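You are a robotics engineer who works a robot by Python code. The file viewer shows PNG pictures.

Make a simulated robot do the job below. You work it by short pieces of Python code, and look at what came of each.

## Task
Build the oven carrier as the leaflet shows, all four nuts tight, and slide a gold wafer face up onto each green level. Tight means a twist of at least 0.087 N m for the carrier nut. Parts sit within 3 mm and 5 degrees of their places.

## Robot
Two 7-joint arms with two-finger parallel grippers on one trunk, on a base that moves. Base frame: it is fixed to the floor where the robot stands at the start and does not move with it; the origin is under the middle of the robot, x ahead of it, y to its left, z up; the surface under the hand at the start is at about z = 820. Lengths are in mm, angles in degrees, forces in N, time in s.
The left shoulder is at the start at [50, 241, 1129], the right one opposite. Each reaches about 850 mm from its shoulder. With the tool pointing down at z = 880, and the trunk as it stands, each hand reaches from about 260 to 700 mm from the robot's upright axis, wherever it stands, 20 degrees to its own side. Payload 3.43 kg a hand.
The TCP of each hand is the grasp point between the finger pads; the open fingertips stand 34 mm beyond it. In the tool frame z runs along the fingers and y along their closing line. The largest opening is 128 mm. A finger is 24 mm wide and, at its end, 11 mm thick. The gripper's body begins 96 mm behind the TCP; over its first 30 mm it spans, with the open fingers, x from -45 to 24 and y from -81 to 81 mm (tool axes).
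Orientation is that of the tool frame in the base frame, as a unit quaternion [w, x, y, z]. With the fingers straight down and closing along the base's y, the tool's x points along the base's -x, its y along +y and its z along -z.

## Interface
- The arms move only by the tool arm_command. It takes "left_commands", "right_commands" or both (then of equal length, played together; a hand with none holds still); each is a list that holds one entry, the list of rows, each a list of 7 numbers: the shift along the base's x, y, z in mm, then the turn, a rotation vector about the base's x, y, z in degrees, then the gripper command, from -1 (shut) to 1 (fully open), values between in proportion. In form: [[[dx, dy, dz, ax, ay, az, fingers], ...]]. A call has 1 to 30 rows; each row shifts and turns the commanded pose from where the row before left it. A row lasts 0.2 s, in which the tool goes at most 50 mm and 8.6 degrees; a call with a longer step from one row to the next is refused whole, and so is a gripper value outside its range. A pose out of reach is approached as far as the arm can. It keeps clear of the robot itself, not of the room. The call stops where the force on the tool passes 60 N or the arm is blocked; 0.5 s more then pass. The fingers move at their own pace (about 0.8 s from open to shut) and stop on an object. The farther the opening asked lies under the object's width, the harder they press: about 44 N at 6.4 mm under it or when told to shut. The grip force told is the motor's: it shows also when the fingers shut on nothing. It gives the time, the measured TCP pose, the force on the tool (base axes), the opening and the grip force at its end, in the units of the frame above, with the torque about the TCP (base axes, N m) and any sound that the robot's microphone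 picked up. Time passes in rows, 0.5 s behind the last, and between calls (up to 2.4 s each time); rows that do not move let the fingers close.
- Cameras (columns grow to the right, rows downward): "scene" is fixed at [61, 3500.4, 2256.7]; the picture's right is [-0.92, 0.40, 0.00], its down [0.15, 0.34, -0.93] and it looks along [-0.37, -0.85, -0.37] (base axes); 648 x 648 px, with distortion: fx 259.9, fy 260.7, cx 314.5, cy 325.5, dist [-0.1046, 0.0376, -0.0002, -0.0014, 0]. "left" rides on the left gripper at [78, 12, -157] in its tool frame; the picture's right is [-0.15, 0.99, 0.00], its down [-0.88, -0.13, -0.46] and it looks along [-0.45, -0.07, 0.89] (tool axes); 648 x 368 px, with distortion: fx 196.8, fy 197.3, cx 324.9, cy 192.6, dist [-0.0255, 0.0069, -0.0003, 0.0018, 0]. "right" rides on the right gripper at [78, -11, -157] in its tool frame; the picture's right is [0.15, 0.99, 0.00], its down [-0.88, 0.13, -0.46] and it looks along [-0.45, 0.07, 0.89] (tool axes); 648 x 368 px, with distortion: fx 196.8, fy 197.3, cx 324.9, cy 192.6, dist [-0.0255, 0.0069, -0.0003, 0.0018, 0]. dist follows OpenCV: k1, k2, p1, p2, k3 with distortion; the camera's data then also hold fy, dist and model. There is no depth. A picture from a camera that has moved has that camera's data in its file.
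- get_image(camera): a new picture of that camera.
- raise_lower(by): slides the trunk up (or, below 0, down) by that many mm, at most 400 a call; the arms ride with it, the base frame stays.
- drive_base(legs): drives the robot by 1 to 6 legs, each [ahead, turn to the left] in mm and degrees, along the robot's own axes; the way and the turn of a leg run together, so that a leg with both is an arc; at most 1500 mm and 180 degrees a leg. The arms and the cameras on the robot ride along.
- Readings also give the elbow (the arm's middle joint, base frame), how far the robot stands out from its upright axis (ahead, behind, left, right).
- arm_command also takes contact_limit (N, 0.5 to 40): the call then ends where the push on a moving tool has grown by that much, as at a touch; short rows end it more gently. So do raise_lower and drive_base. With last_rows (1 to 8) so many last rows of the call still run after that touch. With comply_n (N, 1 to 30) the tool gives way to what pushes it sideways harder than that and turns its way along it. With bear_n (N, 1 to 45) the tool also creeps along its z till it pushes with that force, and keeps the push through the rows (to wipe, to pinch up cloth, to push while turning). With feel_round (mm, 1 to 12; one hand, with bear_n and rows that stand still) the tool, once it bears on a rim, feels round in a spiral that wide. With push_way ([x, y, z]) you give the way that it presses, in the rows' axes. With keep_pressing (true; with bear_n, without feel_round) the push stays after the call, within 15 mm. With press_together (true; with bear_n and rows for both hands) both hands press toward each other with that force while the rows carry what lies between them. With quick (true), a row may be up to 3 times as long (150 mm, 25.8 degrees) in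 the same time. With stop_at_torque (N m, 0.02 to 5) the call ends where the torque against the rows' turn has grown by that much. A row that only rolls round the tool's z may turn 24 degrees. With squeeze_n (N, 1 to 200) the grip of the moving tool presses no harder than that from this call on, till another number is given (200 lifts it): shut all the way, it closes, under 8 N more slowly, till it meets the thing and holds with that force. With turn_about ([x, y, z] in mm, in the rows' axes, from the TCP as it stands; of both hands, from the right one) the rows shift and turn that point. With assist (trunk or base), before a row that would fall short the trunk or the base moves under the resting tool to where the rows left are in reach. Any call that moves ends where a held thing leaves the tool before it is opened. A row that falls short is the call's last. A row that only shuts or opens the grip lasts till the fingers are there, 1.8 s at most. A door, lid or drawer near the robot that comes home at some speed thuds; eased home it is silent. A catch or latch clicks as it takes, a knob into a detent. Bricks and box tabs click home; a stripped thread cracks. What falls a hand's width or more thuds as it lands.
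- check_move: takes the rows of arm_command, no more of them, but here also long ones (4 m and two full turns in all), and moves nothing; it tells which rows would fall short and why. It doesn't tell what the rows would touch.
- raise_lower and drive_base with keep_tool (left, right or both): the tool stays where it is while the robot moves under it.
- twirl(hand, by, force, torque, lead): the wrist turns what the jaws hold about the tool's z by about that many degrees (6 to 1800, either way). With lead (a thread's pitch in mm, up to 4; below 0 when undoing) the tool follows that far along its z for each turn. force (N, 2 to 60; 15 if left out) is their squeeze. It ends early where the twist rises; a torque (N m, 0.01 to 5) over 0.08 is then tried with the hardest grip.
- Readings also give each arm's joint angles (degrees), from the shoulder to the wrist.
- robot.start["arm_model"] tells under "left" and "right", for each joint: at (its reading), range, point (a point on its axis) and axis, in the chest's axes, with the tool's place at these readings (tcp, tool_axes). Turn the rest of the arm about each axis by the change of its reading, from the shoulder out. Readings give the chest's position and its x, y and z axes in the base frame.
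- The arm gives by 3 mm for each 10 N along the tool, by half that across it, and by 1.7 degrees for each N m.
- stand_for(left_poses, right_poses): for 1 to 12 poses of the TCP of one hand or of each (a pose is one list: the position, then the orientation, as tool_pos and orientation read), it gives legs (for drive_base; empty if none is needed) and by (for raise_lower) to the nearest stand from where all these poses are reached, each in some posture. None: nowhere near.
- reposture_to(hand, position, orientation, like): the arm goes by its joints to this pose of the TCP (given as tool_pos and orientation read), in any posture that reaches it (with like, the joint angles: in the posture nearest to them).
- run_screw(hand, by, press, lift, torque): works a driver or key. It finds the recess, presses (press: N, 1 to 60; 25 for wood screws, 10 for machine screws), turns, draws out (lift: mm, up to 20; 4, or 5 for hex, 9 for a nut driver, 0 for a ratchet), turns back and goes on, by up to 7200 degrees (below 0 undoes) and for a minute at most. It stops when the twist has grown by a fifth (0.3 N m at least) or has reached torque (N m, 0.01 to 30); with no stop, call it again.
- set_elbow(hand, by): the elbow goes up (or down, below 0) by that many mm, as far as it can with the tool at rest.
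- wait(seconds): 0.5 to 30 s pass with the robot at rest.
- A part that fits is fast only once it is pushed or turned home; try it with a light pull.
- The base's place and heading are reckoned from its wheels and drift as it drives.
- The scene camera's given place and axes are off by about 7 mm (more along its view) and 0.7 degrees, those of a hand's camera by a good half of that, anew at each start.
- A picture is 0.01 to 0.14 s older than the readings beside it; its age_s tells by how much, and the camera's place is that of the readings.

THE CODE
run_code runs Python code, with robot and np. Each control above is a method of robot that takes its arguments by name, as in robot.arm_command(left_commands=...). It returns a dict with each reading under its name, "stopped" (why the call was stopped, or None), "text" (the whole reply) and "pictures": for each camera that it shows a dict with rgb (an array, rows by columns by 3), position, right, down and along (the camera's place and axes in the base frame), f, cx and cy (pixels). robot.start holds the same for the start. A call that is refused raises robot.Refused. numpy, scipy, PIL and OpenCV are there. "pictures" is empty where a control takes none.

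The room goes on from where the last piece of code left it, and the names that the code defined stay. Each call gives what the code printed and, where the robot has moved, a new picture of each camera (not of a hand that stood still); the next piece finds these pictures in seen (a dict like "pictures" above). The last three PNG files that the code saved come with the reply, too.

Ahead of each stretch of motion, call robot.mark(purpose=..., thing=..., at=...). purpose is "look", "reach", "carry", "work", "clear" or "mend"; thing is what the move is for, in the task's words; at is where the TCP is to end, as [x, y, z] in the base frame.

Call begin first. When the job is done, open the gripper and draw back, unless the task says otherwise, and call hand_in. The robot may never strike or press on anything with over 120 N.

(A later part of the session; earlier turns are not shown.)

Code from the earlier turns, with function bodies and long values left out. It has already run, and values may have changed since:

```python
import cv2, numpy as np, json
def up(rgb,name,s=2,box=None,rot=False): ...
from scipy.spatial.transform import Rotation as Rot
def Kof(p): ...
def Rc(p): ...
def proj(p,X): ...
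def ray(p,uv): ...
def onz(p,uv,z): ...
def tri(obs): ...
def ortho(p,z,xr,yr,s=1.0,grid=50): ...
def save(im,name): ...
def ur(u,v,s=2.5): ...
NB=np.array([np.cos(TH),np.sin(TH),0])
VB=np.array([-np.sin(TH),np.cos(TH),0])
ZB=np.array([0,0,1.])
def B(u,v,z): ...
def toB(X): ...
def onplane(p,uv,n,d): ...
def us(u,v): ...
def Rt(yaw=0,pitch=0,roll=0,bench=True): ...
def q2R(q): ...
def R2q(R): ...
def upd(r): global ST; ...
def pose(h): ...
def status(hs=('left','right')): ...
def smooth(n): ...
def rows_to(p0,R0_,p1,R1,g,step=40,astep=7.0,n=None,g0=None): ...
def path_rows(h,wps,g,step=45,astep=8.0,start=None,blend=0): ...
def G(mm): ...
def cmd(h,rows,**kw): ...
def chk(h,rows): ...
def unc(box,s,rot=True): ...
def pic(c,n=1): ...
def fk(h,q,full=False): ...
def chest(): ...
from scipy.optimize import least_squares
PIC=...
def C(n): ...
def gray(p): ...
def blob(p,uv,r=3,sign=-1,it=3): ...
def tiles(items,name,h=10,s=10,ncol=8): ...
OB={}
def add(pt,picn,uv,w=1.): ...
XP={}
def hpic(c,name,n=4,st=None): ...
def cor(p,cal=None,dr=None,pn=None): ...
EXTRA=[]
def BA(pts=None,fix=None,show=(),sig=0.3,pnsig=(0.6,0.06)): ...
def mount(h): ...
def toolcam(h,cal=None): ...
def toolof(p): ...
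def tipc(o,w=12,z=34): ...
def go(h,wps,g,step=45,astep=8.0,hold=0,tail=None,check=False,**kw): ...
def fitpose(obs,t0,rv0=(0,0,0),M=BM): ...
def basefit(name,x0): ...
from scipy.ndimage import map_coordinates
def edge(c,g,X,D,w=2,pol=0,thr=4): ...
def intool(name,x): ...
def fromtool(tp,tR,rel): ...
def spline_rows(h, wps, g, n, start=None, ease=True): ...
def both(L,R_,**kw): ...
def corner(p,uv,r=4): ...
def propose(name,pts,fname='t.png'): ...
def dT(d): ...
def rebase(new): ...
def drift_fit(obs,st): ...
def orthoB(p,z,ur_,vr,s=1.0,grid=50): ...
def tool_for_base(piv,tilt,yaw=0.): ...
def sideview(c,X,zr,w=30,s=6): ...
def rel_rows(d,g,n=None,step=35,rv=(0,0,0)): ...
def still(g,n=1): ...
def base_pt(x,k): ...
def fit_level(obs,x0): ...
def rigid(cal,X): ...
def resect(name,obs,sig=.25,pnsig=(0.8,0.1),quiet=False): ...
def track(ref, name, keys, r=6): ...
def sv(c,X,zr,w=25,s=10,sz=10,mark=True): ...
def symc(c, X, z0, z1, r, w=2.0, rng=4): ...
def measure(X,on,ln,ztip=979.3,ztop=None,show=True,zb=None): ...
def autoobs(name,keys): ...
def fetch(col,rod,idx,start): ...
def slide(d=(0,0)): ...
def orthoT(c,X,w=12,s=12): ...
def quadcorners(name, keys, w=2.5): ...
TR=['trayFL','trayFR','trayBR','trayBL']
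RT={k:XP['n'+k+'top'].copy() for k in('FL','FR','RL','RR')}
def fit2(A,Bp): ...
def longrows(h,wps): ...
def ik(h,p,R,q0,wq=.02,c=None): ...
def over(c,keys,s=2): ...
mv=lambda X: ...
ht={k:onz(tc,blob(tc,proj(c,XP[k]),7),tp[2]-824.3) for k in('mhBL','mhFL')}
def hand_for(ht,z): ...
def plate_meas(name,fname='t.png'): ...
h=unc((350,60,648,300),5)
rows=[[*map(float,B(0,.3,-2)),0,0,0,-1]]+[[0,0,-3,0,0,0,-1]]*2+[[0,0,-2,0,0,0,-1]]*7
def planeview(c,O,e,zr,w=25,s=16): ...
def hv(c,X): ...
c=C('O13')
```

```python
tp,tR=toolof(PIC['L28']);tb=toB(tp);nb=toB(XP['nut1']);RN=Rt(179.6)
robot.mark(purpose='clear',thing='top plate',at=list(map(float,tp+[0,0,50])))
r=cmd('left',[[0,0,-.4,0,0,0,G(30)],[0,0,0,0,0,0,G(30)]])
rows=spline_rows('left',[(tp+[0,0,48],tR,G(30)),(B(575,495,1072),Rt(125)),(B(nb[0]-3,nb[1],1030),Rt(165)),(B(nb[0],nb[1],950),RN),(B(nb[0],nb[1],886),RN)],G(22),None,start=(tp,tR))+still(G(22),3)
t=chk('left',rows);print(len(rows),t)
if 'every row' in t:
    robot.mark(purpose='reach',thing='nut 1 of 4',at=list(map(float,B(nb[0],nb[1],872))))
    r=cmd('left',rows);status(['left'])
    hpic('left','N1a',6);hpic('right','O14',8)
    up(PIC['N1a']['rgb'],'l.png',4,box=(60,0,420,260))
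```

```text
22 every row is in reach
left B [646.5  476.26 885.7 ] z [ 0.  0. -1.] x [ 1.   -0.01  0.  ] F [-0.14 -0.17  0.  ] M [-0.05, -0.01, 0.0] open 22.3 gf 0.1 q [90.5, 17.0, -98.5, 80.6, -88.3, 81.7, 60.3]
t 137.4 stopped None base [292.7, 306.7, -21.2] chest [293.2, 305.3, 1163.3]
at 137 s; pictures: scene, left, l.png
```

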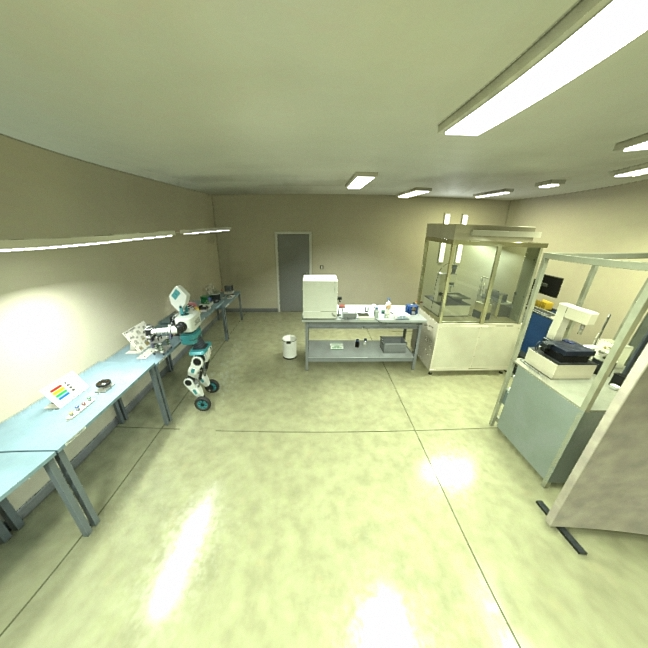

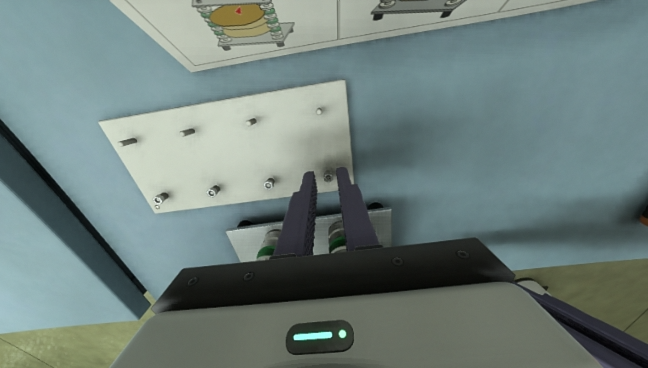

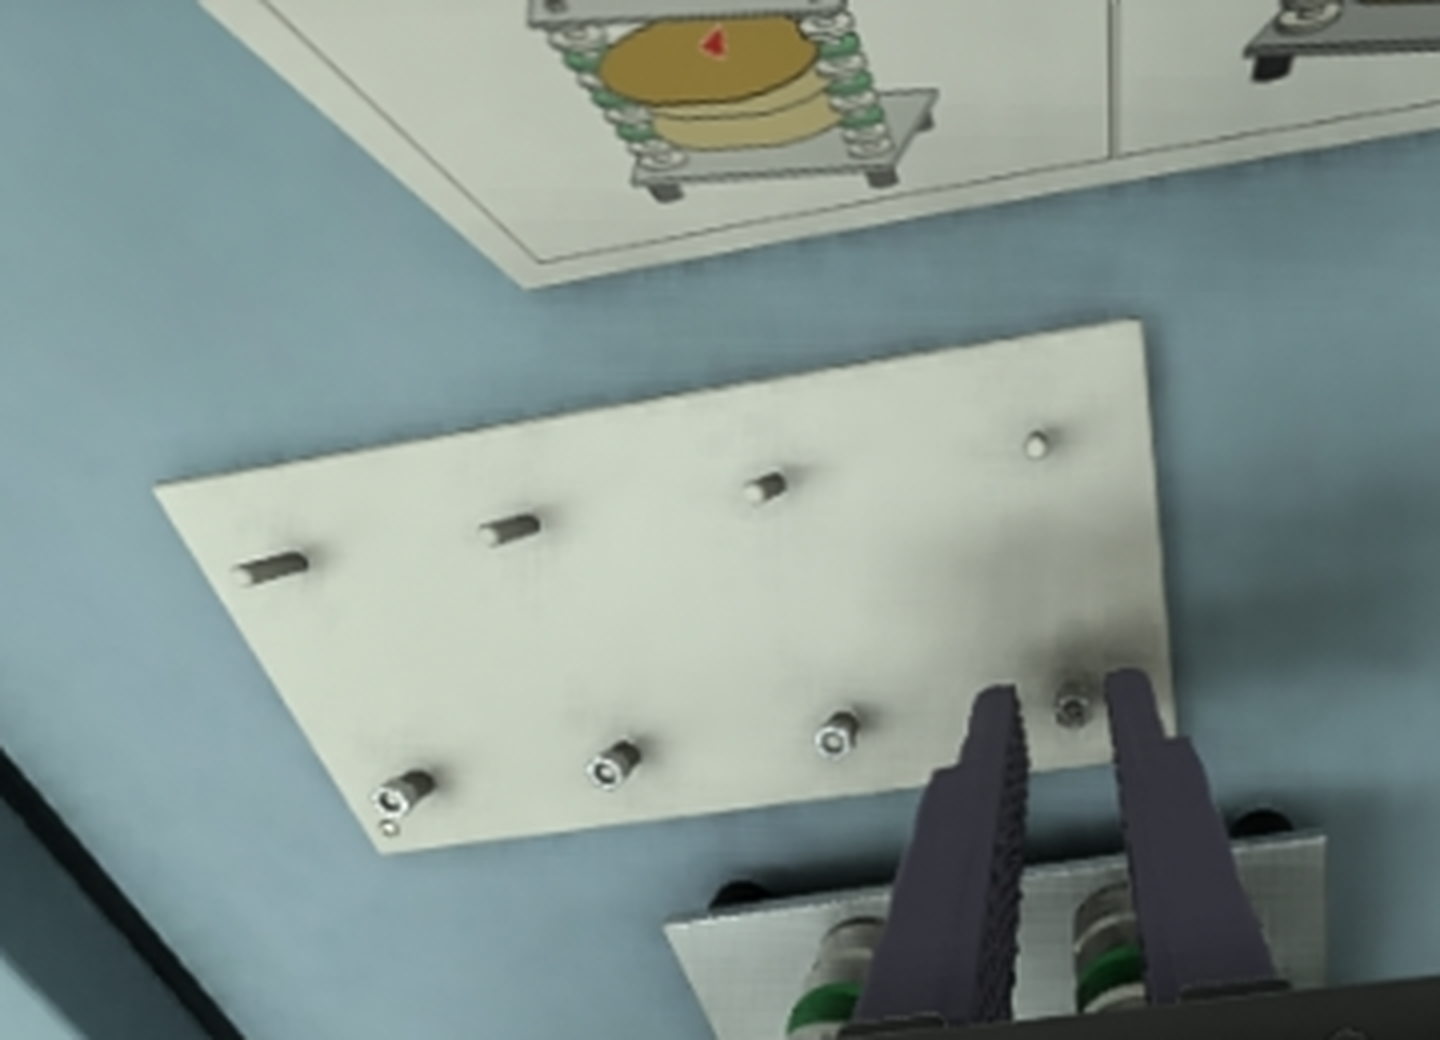

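```python
h=unc((60,0,420,260),4,False)
mN={'nut1':(1072,710),'nut2':(833,742),'nut3':(604,772),'nut4':(390,801),'pin1':(1036,448),'pin2':(755,493),'pin3':(488,535),'pin4':(242,576),'ncRL':(664,926),'ncRR':(1326,836)}
for k,uv in mN.items(): add(k,'N1a',h(*uv),1.3)
for k,uv in quadcorners('N1a',TR).items():
    if k!='trayFR': add(k,'N1a',uv,1)
def rigid2(cal,X):
    r=[]
    for grp in(['nut1','nut2','nut3','nut4'],['pin1','pin2','pin3','pin4'],TR):
        zs=[X[k][2] for k in grp];r+=list((np.array(zs)-np.mean(zs))/.2)
    return np.array(r)
EXTRA[:]=[rigid,rigid2]
for n in('L18',):
    for k,uv in {'pin2':(313.6,26.0),'pin3':(249.6,38.3),'pin4':(187.5,49.0)}.items(): pass
import io,contextlib
with contextlib.redirect_stdout(io.StringIO()) as f: BA(show=['nut1','nut2','nut3','nut4','pin1','pin4','nRLtop','nRRtop','nFRtop']+TR,pnsig=(0.8,0.1))
print('\n'.join(l for l in f.getvalue().split('\n') if l.startswith(('cal','sd','N1a','L20','nut','pin','nR','nF','tray'))))
for k in('RL','RR','FR'): RT[k]=XP['n'+k+'top'].copy()
RT['FL']=np.r_[XP['nFLbot'][:2],RT['FR'][2]];XP['nFLtop']=RT['FL']
tp,tR=toolof(PIC['N1a']);print(toB(tp),'nut in tool',tR.T@(XP['nut1']-tp),Rot.from_matrix(RN@tR.T).as_rotvec(degrees=True))
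save(np.hstack([orthoT(C('N1a'),XP[f'nut{i}'],10,18) for i in(1,2,3,4)]),'t.png')
```

```text
cal {'left': array([-1.66, -3.2 , -5.58, -0.21,  0.28, -0.28]), 'right': array([ 3.43, -0.72, -2.83, -0.09,  0.03,  0.35])} 
sd [0.48 0.73 0.97 0.05 0.06 0.07 0.71 0.87 1.02 0.07 0.07 0.08] 
L20 rms 0.15 pn [-0.03 -0.03  0.21  0.   -0.03  0.01] []
N1a rms 0.13 pn [ 1.16  0.18 -0.08 -0.13  0.02  0.04] []
nut1 [644.15 474.16 840.3 ] sd [0.51 0.51 1.2 ]
nut2 [644.62 543.99 840.29] sd [0.49 0.49 1.2 ]
nut3 [645.26 614.09 840.31] sd [0.5 0.5 1.2]
nut4 [645.9  683.73 840.31] sd [0.53 0.55 1.21]
pin1 [713.96 473.49 844.79] sd [0.56 0.56 1.36]
pin4 [715.33 682.39 844.75] sd [0.67 0.8  1.36]
nRLtop [570.52 551.05 978.83] sd [0.5  0.5  1.13]
nRRtop [571.28 467.19 979.29] sd [0.53 0.56 1.12]
nFRtop [484.98 426.36 978.87] sd [0.6  0.62 1.12]
trayFL [621.77 713.35 825.98] sd [0.54 0.56 1.2 ]
trayFR [619.56 444.99 825.9 ] sd [0.54 0.55 1.2 ]
trayBR [738.06 444.   826.07] sd [0.56 0.57 1.2 ]
trayBL [739.88 712.63 826.06] sd [0.62 0.58 1.21]
[646.79 476.42 884.91] nut in tool [-2.92  2.22 44.6 ] [0.22 0.31 0.02]
at 137 s; pictures: t.png
```

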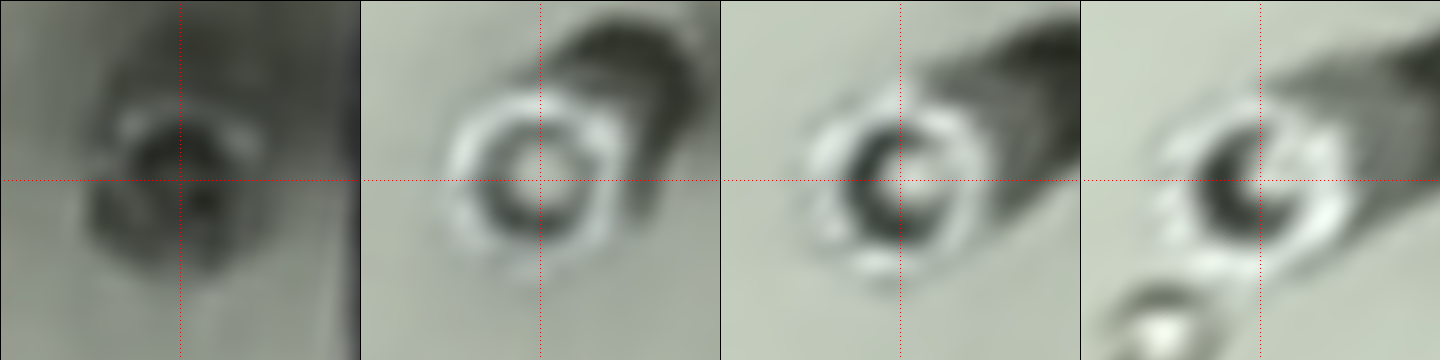

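```python
def track2(ref,name,keys,r=7):
    # features of a nearby view, started from where the pose predicts them
    g0=gray(PIC[ref]).astype(np.uint8);g1=gray(PIC[name]).astype(np.uint8);out={}
    c0,c1=C(ref),C(name)
    for k in keys:
        X=XP[k];u1=proj(c1,X);u0=OB[k][ref][0] if ref in OB.get(k,{}) else proj(c0,X)
        if not(10<u1[0]<638 and 10<u1[1]<245): continue
        # warp the reference patch by the level plane through the feature
        yy,xx=np.mgrid[-r:r+1,-r:r+1];W=onz(c1,np.c_[u1[0]+xx.ravel(),u1[1]+yy.ravel()],X[2]);q=proj(c0,W)+(u0-proj(c0,X))
        T=map_coordinates(g0.astype(float),[q[:,1],q[:,0]],order=3).reshape(xx.shape);T=(T-T.mean())/T.std()
        G1=g1.astype(float)
        def f(d):
            I=map_coordinates(G1,[u1[1]+d[1]+yy,u1[0]+d[0]+xx],order=1);return ((I-I.mean())/(I.std()+1e-6)-T).ravel()
        best=min(((np.sum(f((a,b))**2),a,b) for a in np.arange(-4,4.1,1) for b in np.arange(-4,4.1,1)))
        S=least_squares(f,best[1:],diff_step=None,x_scale=1.,jac='3-point');ncc=1-np.mean(S.fun**2)/2
        if ncc>.85: out[k]=u1+S.x
    return out
TK=['nut2','nut3','nut4','pin1','pin2','pin3','pin4','trayBR','trayBL','trayFL']
def nutpose(name,nut,keys):
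    o=track2('N1a',name,keys);resect(name,o,quiet=True);tp,tR=toolof(PIC[name]);q=tR.T@(XP[nut]-tp);print(name,len(o),'pn',PIC[name]['pn'],'nut in tool',q,'tilt',Rot.from_matrix(RN@tR.T).as_rotvec(degrees=True));return q,tp,tR
NZ=31.3
goal=XP['nut1']-RN@np.array([0,0,NZ])
r=cmd('left',spline_rows('left',[(goal,RN)],G(18),4,start=(tp,tR))+still(G(18),3));status(['left'])
hpic('left','N1b',6);q,tp,tR=nutpose('N1b','nut1',TK)
up(PIC['N1b']['rgb'],'l.png',10,box=(280,140,380,230))
if abs(q[0])<.7 and abs(q[1])<1 and abs(q[2]-NZ)<.7:
    r=cmd('left',still(-1),squeeze_n=20);status(['left']);hpic('left','N1c',8);up(PIC['N1c']['rgb'],'l2.png',10,box=(280,140,380,230))
```

```text
left B [644.25 473.42 872.4 ] z [-0.01  0.   -1.  ] x [ 1.   -0.   -0.01] F [-0.66 -0.73  0.1 ] M [-0.04, 0.03, -0.01] open 17.9 gf 0.1 q [89.3, 16.6, -99.0, 80.3, -88.8, 80.9, 60.7]
t 138.9 stopped None base [292.7, 306.7, -21.2] chest [293.2, 305.3, 1163.3]
N1b 10 pn [ 0.41  0.41 -0.59 -0.07  0.01 -0.03] nut in tool [ 0.94 -0.76 32.29] tilt [ 0.01 -0.16 -0.08]
at 139 s; pictures: scene, left, l.png
```

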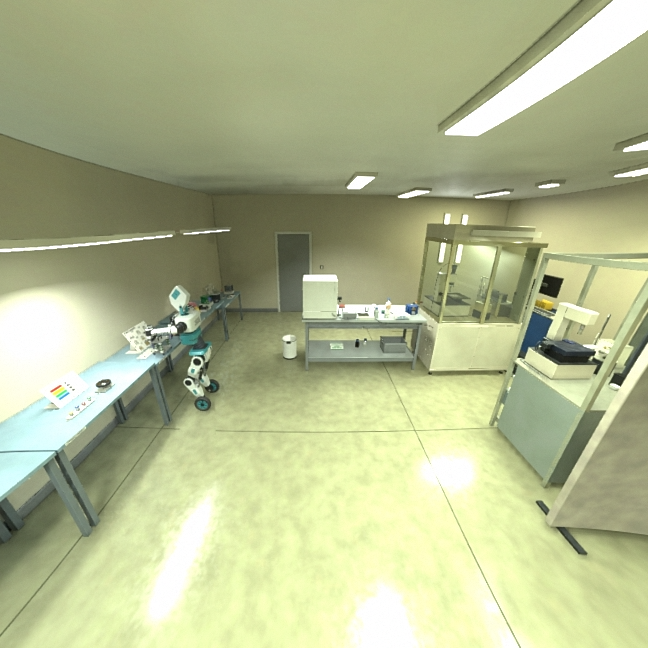

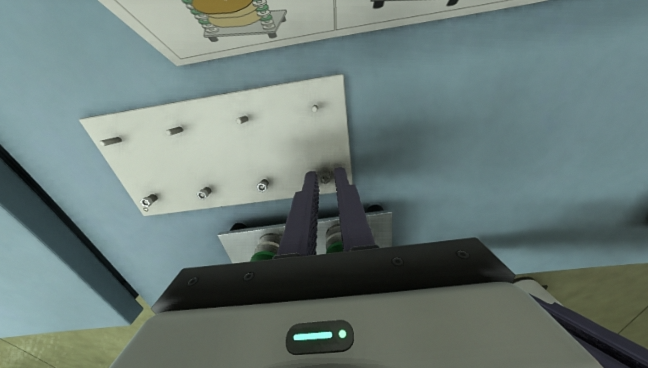

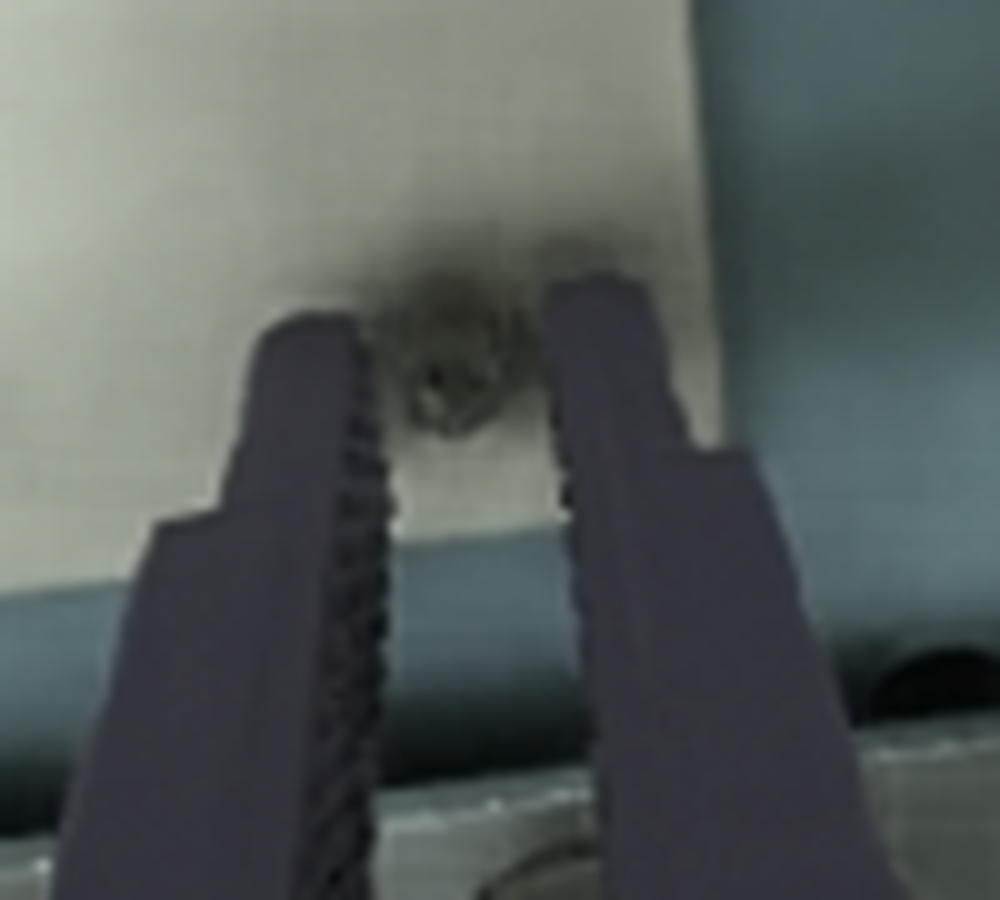

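```python
NQ=np.array([-.2,.4,31.2])
d=tR@(q-NQ)
r=cmd('left',rel_rows(d,G(18),2)+still(G(18),2))
hpic('left','N1b',4);q,tp,tR=nutpose('N1b','nut1',TK)
if np.abs(q-NQ).max()<.9:
    r=cmd('left',still(-1),squeeze_n=25);status(['left']);hpic('left','N1c',8);q,tp,tR=nutpose('N1c','nut1',TK);up(PIC['N1c']['rgb'],'l2.png',10,box=(280,140,380,230))
```

```text
N1b 10 pn [ 0.82  0.87 -0.42 -0.17 -0.03 -0.  ] nut in tool [ 0.79 -0.9  31.5 ] tilt [-0.01 -0.26 -0.08]
at 140 s; pictures: scene
```

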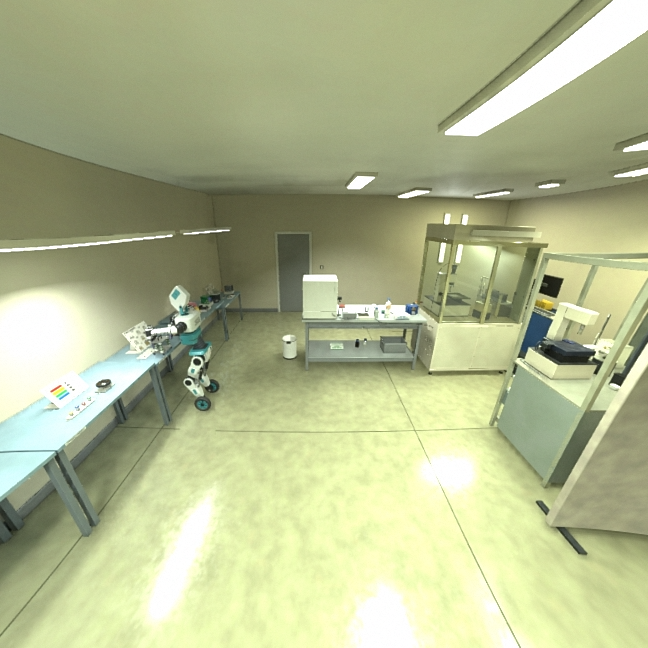

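```python
r=cmd('left',[[*map(float,B(.9,.7,0)),0,0,0,G(18)]]+still(G(18),2))
hpic('left','N1b',4);q,tp,tR=nutpose('N1b','nut1',TK)
if abs(q[0]-NQ[0])<1 and abs(q[1]-NQ[1])<1.4 and abs(q[2]-NQ[2])<.8:
    r=cmd('left',still(-1),squeeze_n=25);status(['left']);hpic('left','N1c',8);q,tp,tR=nutpose('N1c','nut1',TK);up(PIC['N1c']['rgb'],'l2.png',10,box=(280,140,380,230))
```

```text
N1b 10 pn [ 0.32  0.61  1.18  0.01 -0.02 -0.02] nut in tool [-1.25  0.41 31.24] tilt [-0.02 -0.2  -0.11]
at 141 s; pictures: scene
```

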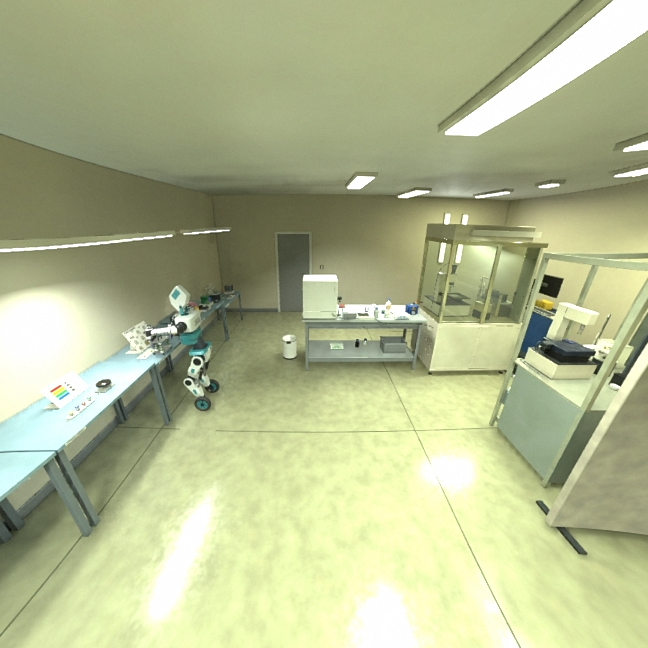

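```python
r=cmd('left',still(-1),squeeze_n=25);status(['left']);hpic('left','N1c',8);q,tp,tR=nutpose('N1c','nut1',TK)
def enh(p,box,s,g=.55): 
    im=(255*(p['rgb']/255.)**g).astype(np.uint8)[box[1]:box[3],box[0]:box[2]];return cv2.resize(im,None,fx=s,fy=s,interpolation=cv2.INTER_CUBIC)
save(enh(PIC['N1c'],(295,155,360,205),16),'l2.png')
```

```text
left B [645.3  473.77 872.5 ] z [-0.01  0.   -1.  ] x [ 1.   -0.   -0.01] F [-0.71  0.13 -0.2 ] M [0.02, -0.01, 0.0] open 9.1 gf 26.9 q [89.1, 16.5, -99.1, 79.8, -88.8, 80.9, 60.2]
t 141.7 stopped None base [292.7, 306.7, -21.2] chest [293.2, 305.3, 1163.3]
N1c 10 pn [ 0.31  0.62  1.15  0.   -0.02  0.01] nut in tool [-1.19  0.23 31.2 ] tilt [-0.01 -0.2  -0.11]
at 142 s; pictures: scene, left, l2.png
```

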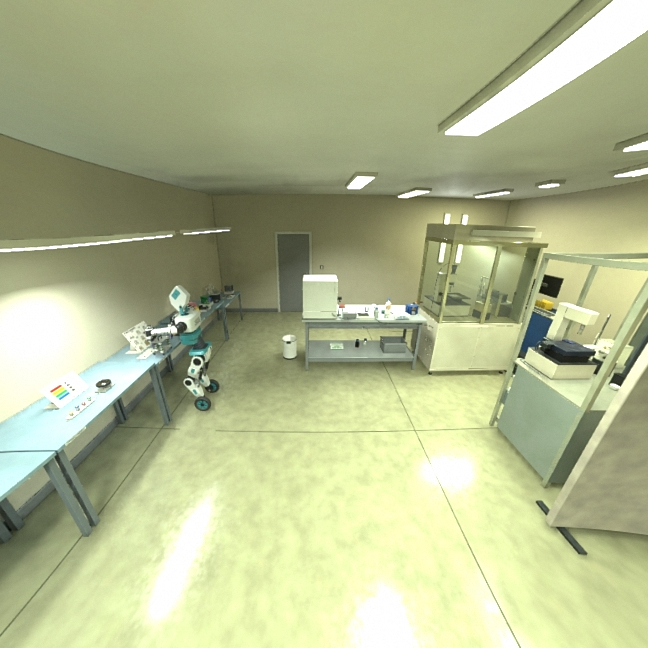

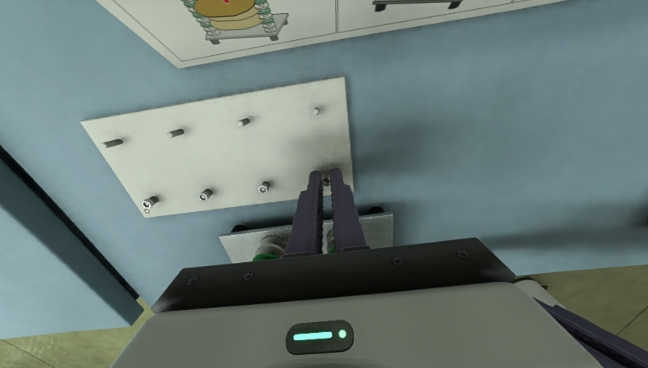

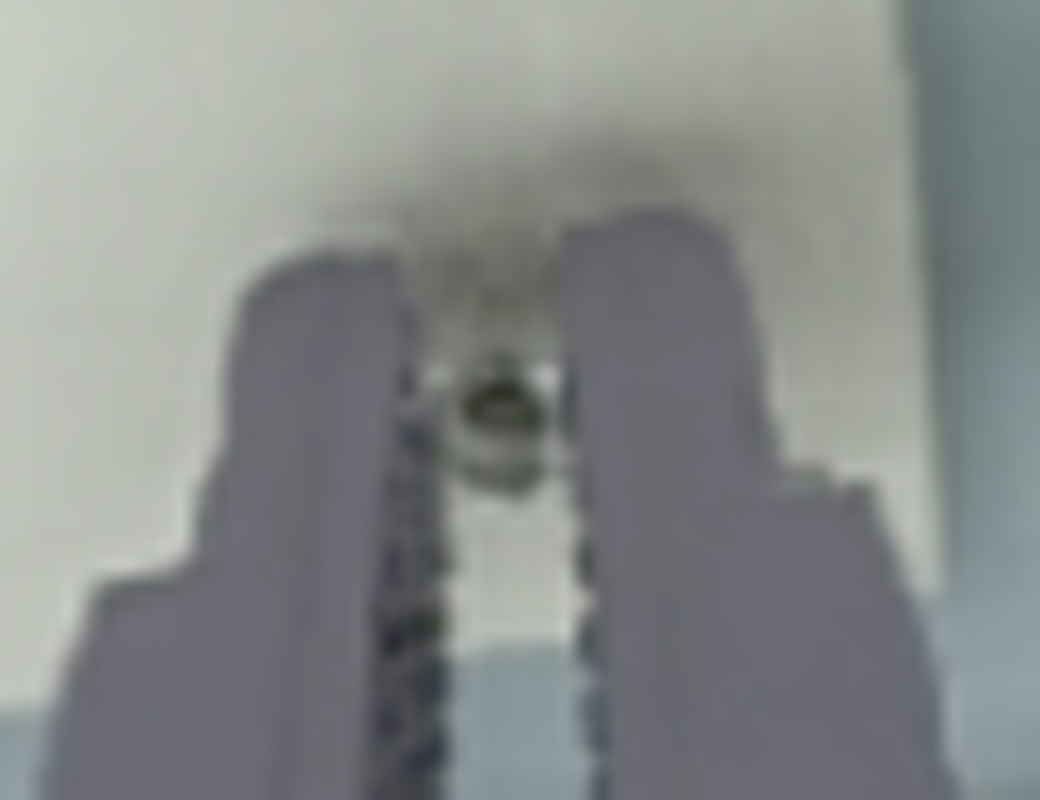

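```python
qn=q.copy();tb=toB(tp);fb=toB(RT['FR'])
over_=RT['FR']+[0,0,6]-RN@(qn+[0,0,5])
rows=spline_rows('left',[(tp+[0,0,25],tR),(tp+[0,0,125],RN),(B(615,452,1045),RN),(B(530,424,1048),RN),(over_+[0,0,12],RN),(over_,RN)],-1,None,start=(tp,tR))+still(-1,3)
t=chk('left',rows);print(len(rows),t)
if 'every row' in t:
    robot.mark(purpose='carry',thing='nut 1 onto the front right rod',at=list(map(float,over_-[0,0,6])))
    r=cmd('left',rows);status(['left'])
    hpic('left','N1d',8);hpic('right','O15',8)
    save(enh(PIC['N1d'],(295,155,360,205),16),'l2.png')
    up(PIC['O15']['rgb'],'r.png',6,box=(340,100,560,280),rot=True)
```

```text
14 every row is in reach
left B [ 485.91  425.96 1018.9 ] z [-0.01  0.   -1.  ] x [ 1.   -0.   -0.01] F [-0.04  0.09  0.3 ] M [0.02, 0.0, -0.04] open 9.1 gf 26.9 q [105.4, 17.3, -88.4, 110.5, -73.8, 90.6, 90.6]
t 144.6 stopped None base [292.7, 306.7, -21.2] chest [291.5, 304.6, 1166.2]
at 145 s; pictures: scene, left, l2.png, r.png
```

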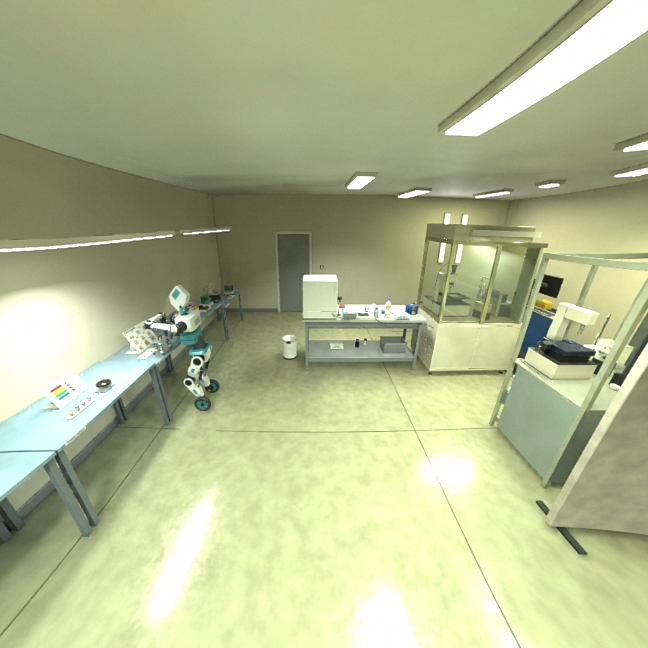

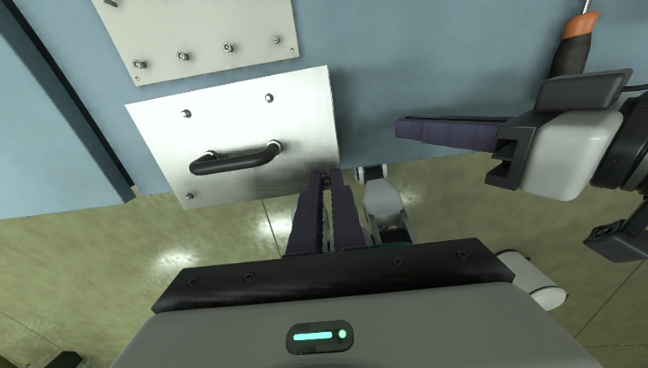

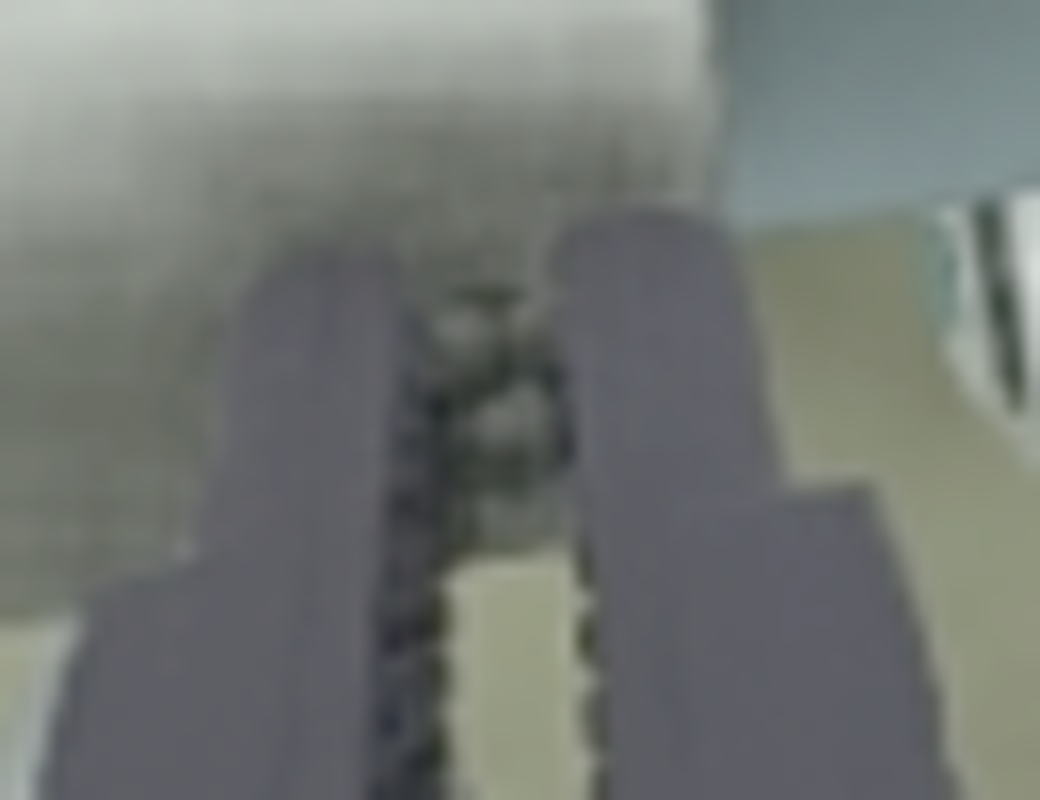

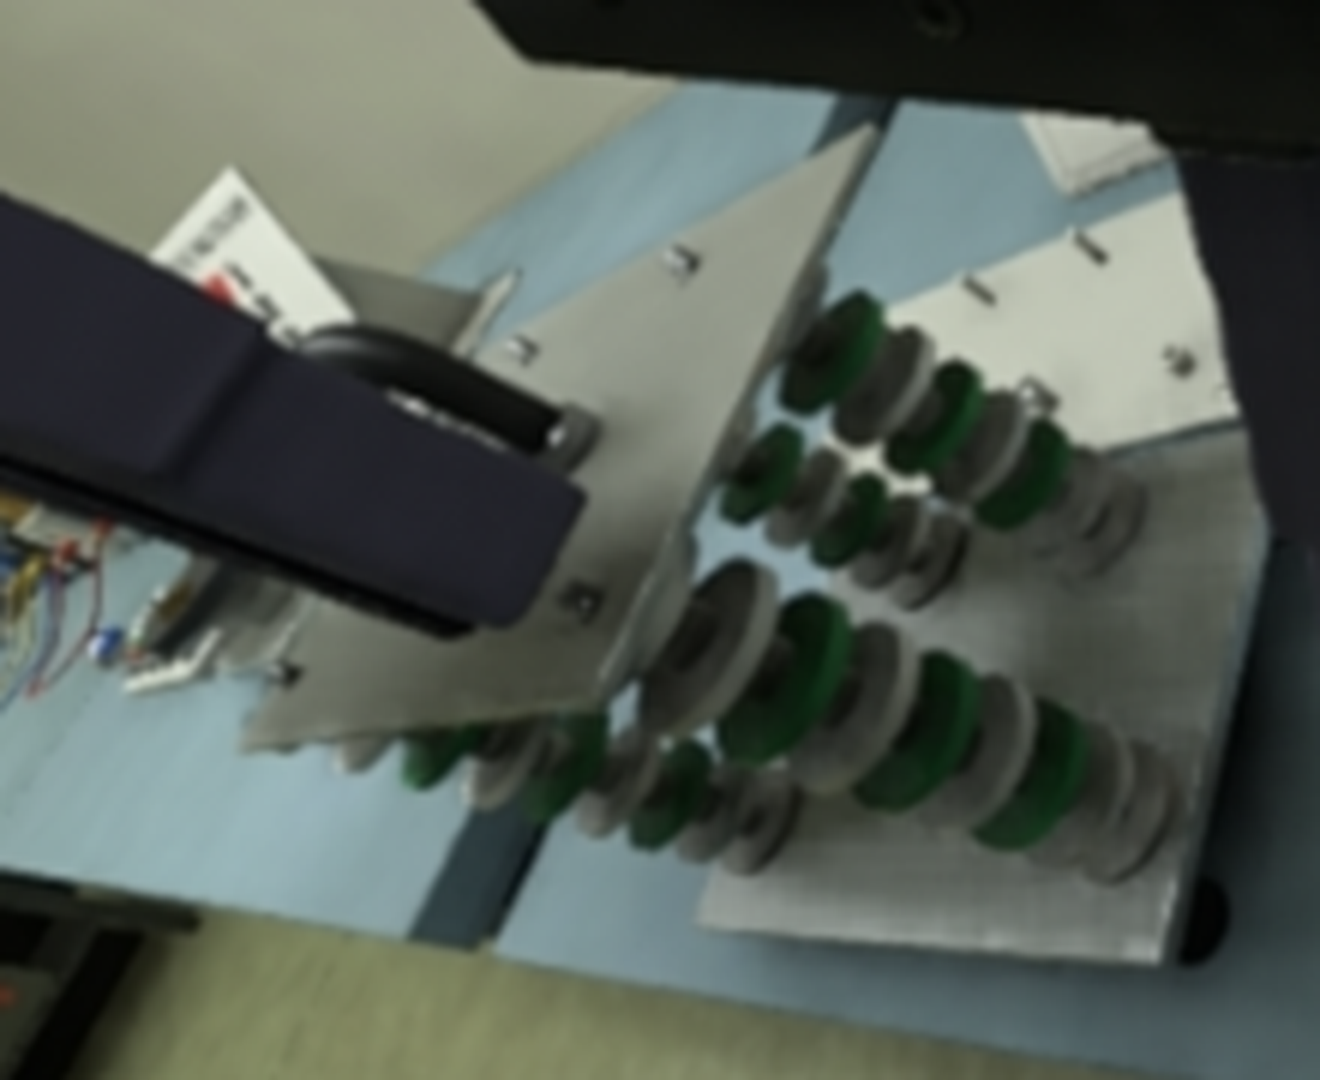

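```python
o=track2('N1a','N1d',['nut2','nut3','nut4','trayFL']);print(o.keys());resect('N1d',o)
save(np.hstack([orthoT(C('N1d'),RT[k],8,24) for k in('RR','RL','FL','FR')]),'t.png')
PIC['O15']['pn']=PIC['O12']['pn']
c=C('O15');save(planeview(c,RT['FR'],hv(c,RT['FR']),(965,1005),22,20),'r.png');print(toB(hv(c,RT['FR'])))
tp,tR=toolof(PIC['N1d']);print(toB(tp+tR@(qn+[0,0,5])-RT['FR']))
```

```text
dict_keys(['trayFL'])
N1d pn [-0.43 -0.38 -0.5  -0.08  0.07  0.01] res 0.08
[ 0.97 -0.25  0.  ]
[-1.29 -0.61  4.19]
at 145 s; pictures: t.png, r.png
```

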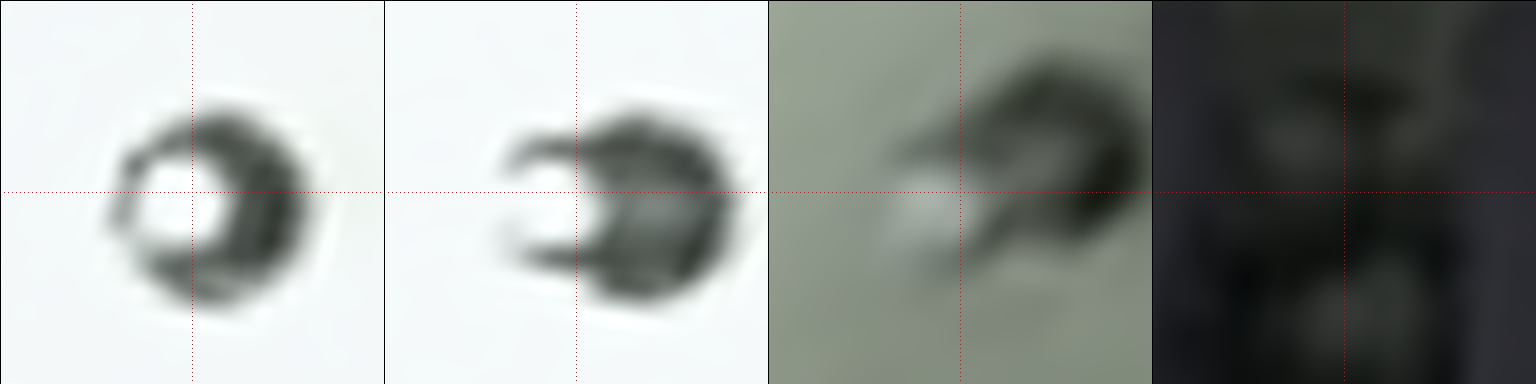

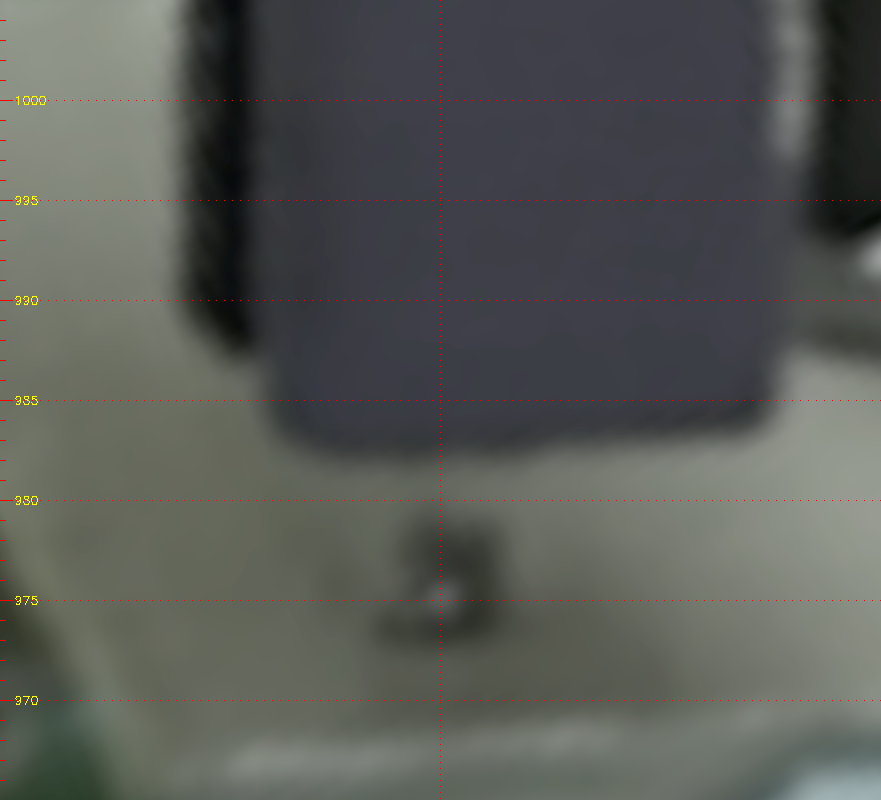

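```python
c=C('N1d');o={}
for k,(a,b) in {'RR':(180,202),'RL':(169,203),'FL':(167,210)}.items():
    o['n'+k+'top']=proj(c,RT[k]-(a-192)/24*VB-(b-192)/24*NB);add('n'+k+'top','N1d',o['n'+k+'top'],1)
o.update(track2('N1a','N1d',['trayFL']))
for k in('nut2','nut3','nut4'): o[k]=None
save(np.hstack([orthoT(c,XP[k],8,24) for k in('nut2','nut3','nut4')]),'t.png')
o={k:v for k,v in o.items() if v is not None}
resect('N1d',o,sig=.15);tp,tR=toolof(PIC['N1d']);e=toB(tp+tR@(qn+[0,0,5])-RT['FR']);print(e,Rot.from_matrix(RN@tR.T).as_rotvec(degrees=True))
c=C('N1d');save(np.hstack([orthoT(c,X,8,24) for X in(XP['nut2'],XP['nut3'],XP['nut4'],tp+tR@qn)]),'t.png')
```

```text
N1d pn [-0.22 -1.17 -1.75  0.04  0.02  0.06] res 0.13
[-0.8  -0.9   2.97] [-0.1  -0.28 -0.1 ]
at 145 s; pictures: t.png
```

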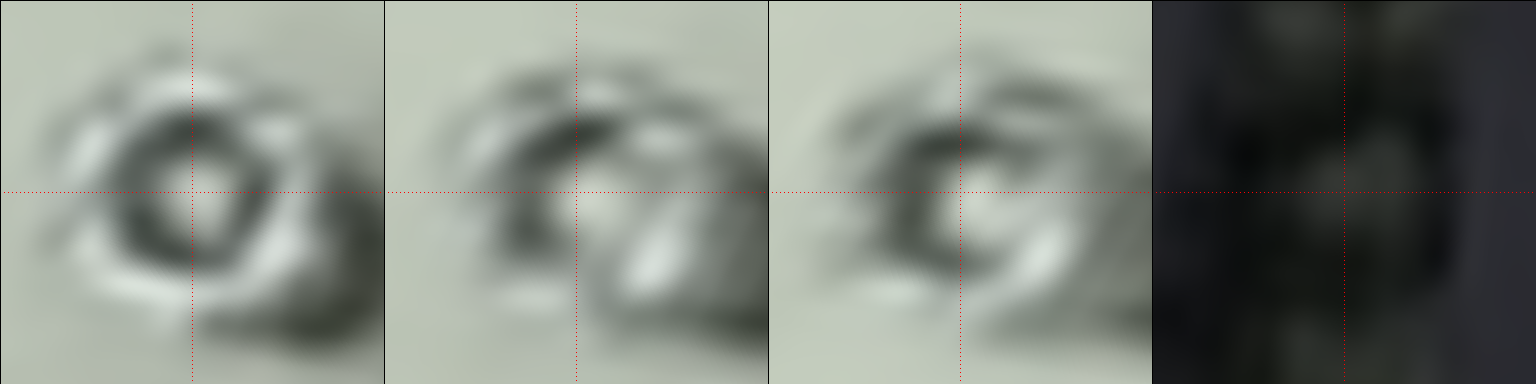

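```python
rows=[[*map(float,B(.65,.9,-1.0)),0,0,0,-1]]+[[0,0,-1,0,0,0,-1]]*9
r=cmd('left',rows,contact_limit=3);status(['left'])
SK=['nRRtop','nRLtop','nFLtop']
def studpose(name,ref='N1d',keys=SK,rod='FR',q=None):
    o=track2(ref,name,keys,6);resect(name,o,sig=.15,quiet=True);tp,tR=toolof(PIC[name]);print(name,list(o),'pn',PIC[name]['pn'],'tool axis at nut - rod tip',toB(tp+tR@np.array([0,0,36.2])-RT[rod]),'' if q is None else ('nut bottom - tip',toB(tp+tR@(q+[0,0,5])-RT[rod])));return tp,tR
hpic('left','N1e',6);hpic('right','O16',6);PIC['O16']['pn']=PIC['O12']['pn'];tp,tR=studpose('N1e',q=qn)
c=C('O16');save(planeview(c,RT['FR'],hv(c,RT['FR']),(965,1005),22,20),'r.png');save(enh(PIC['N1e'],(295,155,360,205),16),'l2.png')
```

```text
STOPPED stopped in row 9 (left hand): the force on the tool changed by as much as was asked; the commanded pose now lies on the row's line, as far along as the tool got
left B [ 486.56  427.22 1013.9 ] z [-0.01  0.   -1.  ] x [ 1.   -0.   -0.01] F [-0.5  -1.09  0.5 ] M [-0.03, 0.0, 0.03] open 9.1 gf 26.6 q [104.8, 17.5, -88.9, 110.9, -74.5, 90.1, 90.6]
t 147.0 stopped stopped in row 9 (left hand): the force on the tool changed by as much as was asked; the commanded pose now lies on the row's line, as far along as the tool got base [292.7, 306.7, -21.2] chest [291.5, 304.6, 1166.2]
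N1e ['nRRtop', 'nRLtop', 'nFLtop'] pn [ 0.17  0.61 -0.99 -0.04 -0.03 -0.03] tool axis at nut - rod tip [ 1.39  0.23 -2.36] ('nut bottom - tip', array([ 0.2 ,  0.01, -2.36]))
at 147 s; pictures: scene, left, r.png, l2.png
```

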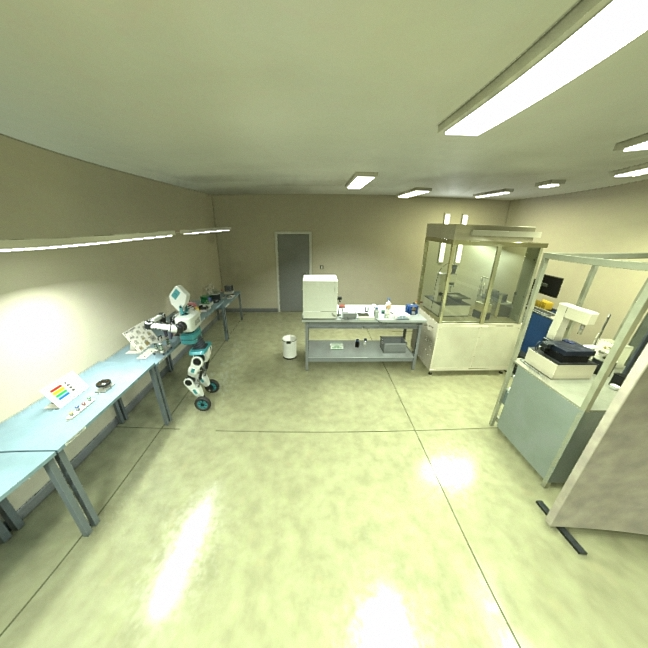

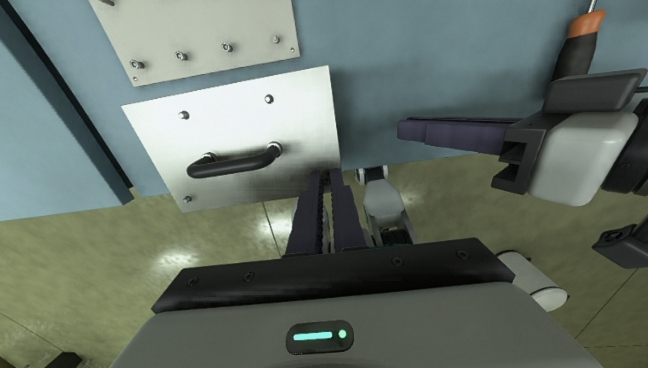

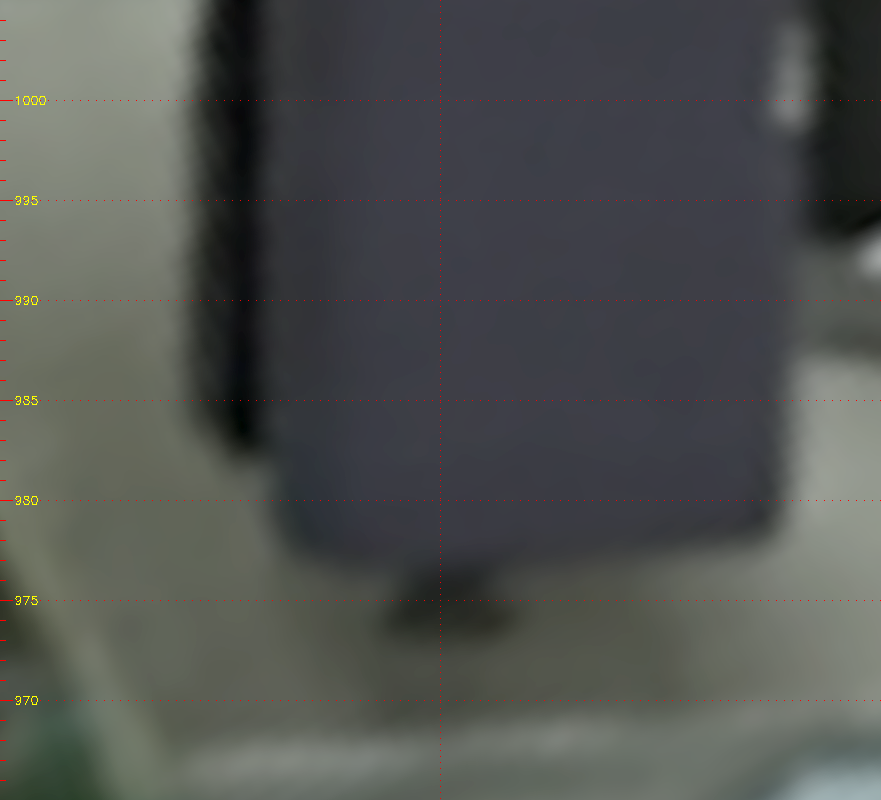

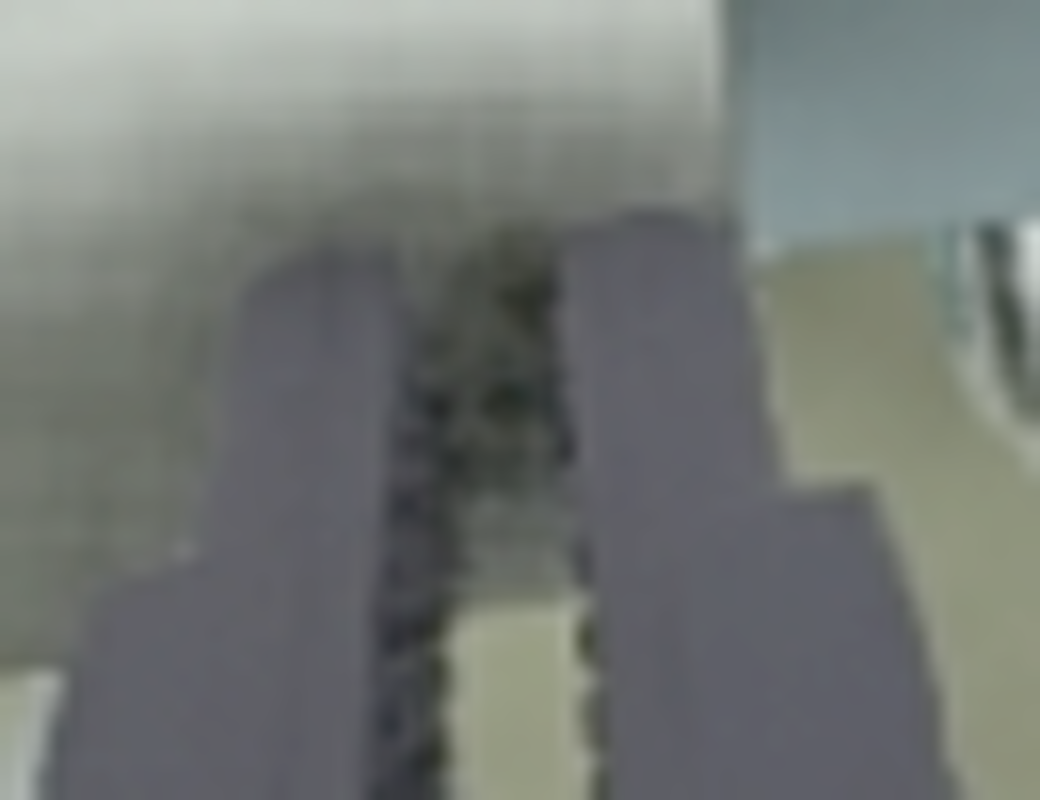

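```python
robot.mark(purpose='work',thing='nut 1 (run it down and tighten)',at=list(map(float,tp-[0,0,3])))
p,R=pose('left');ta=list(map(float,R@np.array([qn[0],0,34.])))
rows=still(-1,2)+[[0,0,0,0,0,-20,-1]]*12+still(-1,2)
try:
    r=cmd('left',rows,bear_n=3,turn_about=ta,stop_at_torque=.15)
except robot.Refused as e:
    print('refused',e);r=None
if r:
    print(r['text'][:420]);status(['left'])
    hpic('left','N1f',6);hpic('right','O17',6);PIC['O17']['pn']=PIC['O12']['pn']
    c=C('O17');save(planeview(c,RT['FR'],hv(c,RT['FR']),(965,1005),22,20),'r.png');save(enh(PIC['N1f'],(295,155,360,205),16),'l2.png')
```

```text
clock: 150.3
left_tool_pos: [614.2, 198.3, 1012.5]
left_orientation: [-0.001, 0.67, 0.742, -0.004]
left_ft_force: [-2.2, -2.3, 3.1]
left_mean force: [-2.59, -1.11, 3.02]
left_moment: [-0.03, 0.13, 0.02]
left_opening: 9.1
left_grip_force: 26.4
left_joint angles: [90.5, 16.1, -74.9, 111.6, -83.5, 103.6, -146.9]
left_elbow: [734.2, 469.3, 1176.2]
right_tool_pos: [582.8, 67.5, 919.5]
right_orientation: [0.059, 0.192, 0.9
left B [ 483.44  427.61 1012.5 ] z [-0.   -0.01 -1.  ] x [-0.49  0.87 -0.  ] F [-1.1  -2.99  3.1 ] M [-0.03, 0.13, 0.02] open 9.1 gf 26.4 q [90.5, 16.1, -74.9, 111.6, -83.5, 103.6, -146.9]
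t 150.3 stopped None base [292.7, 306.7, -21.2] chest [291.1, 304.6, 1166.2]
at 150 s; pictures: scene, left, r.png, l2.png
```

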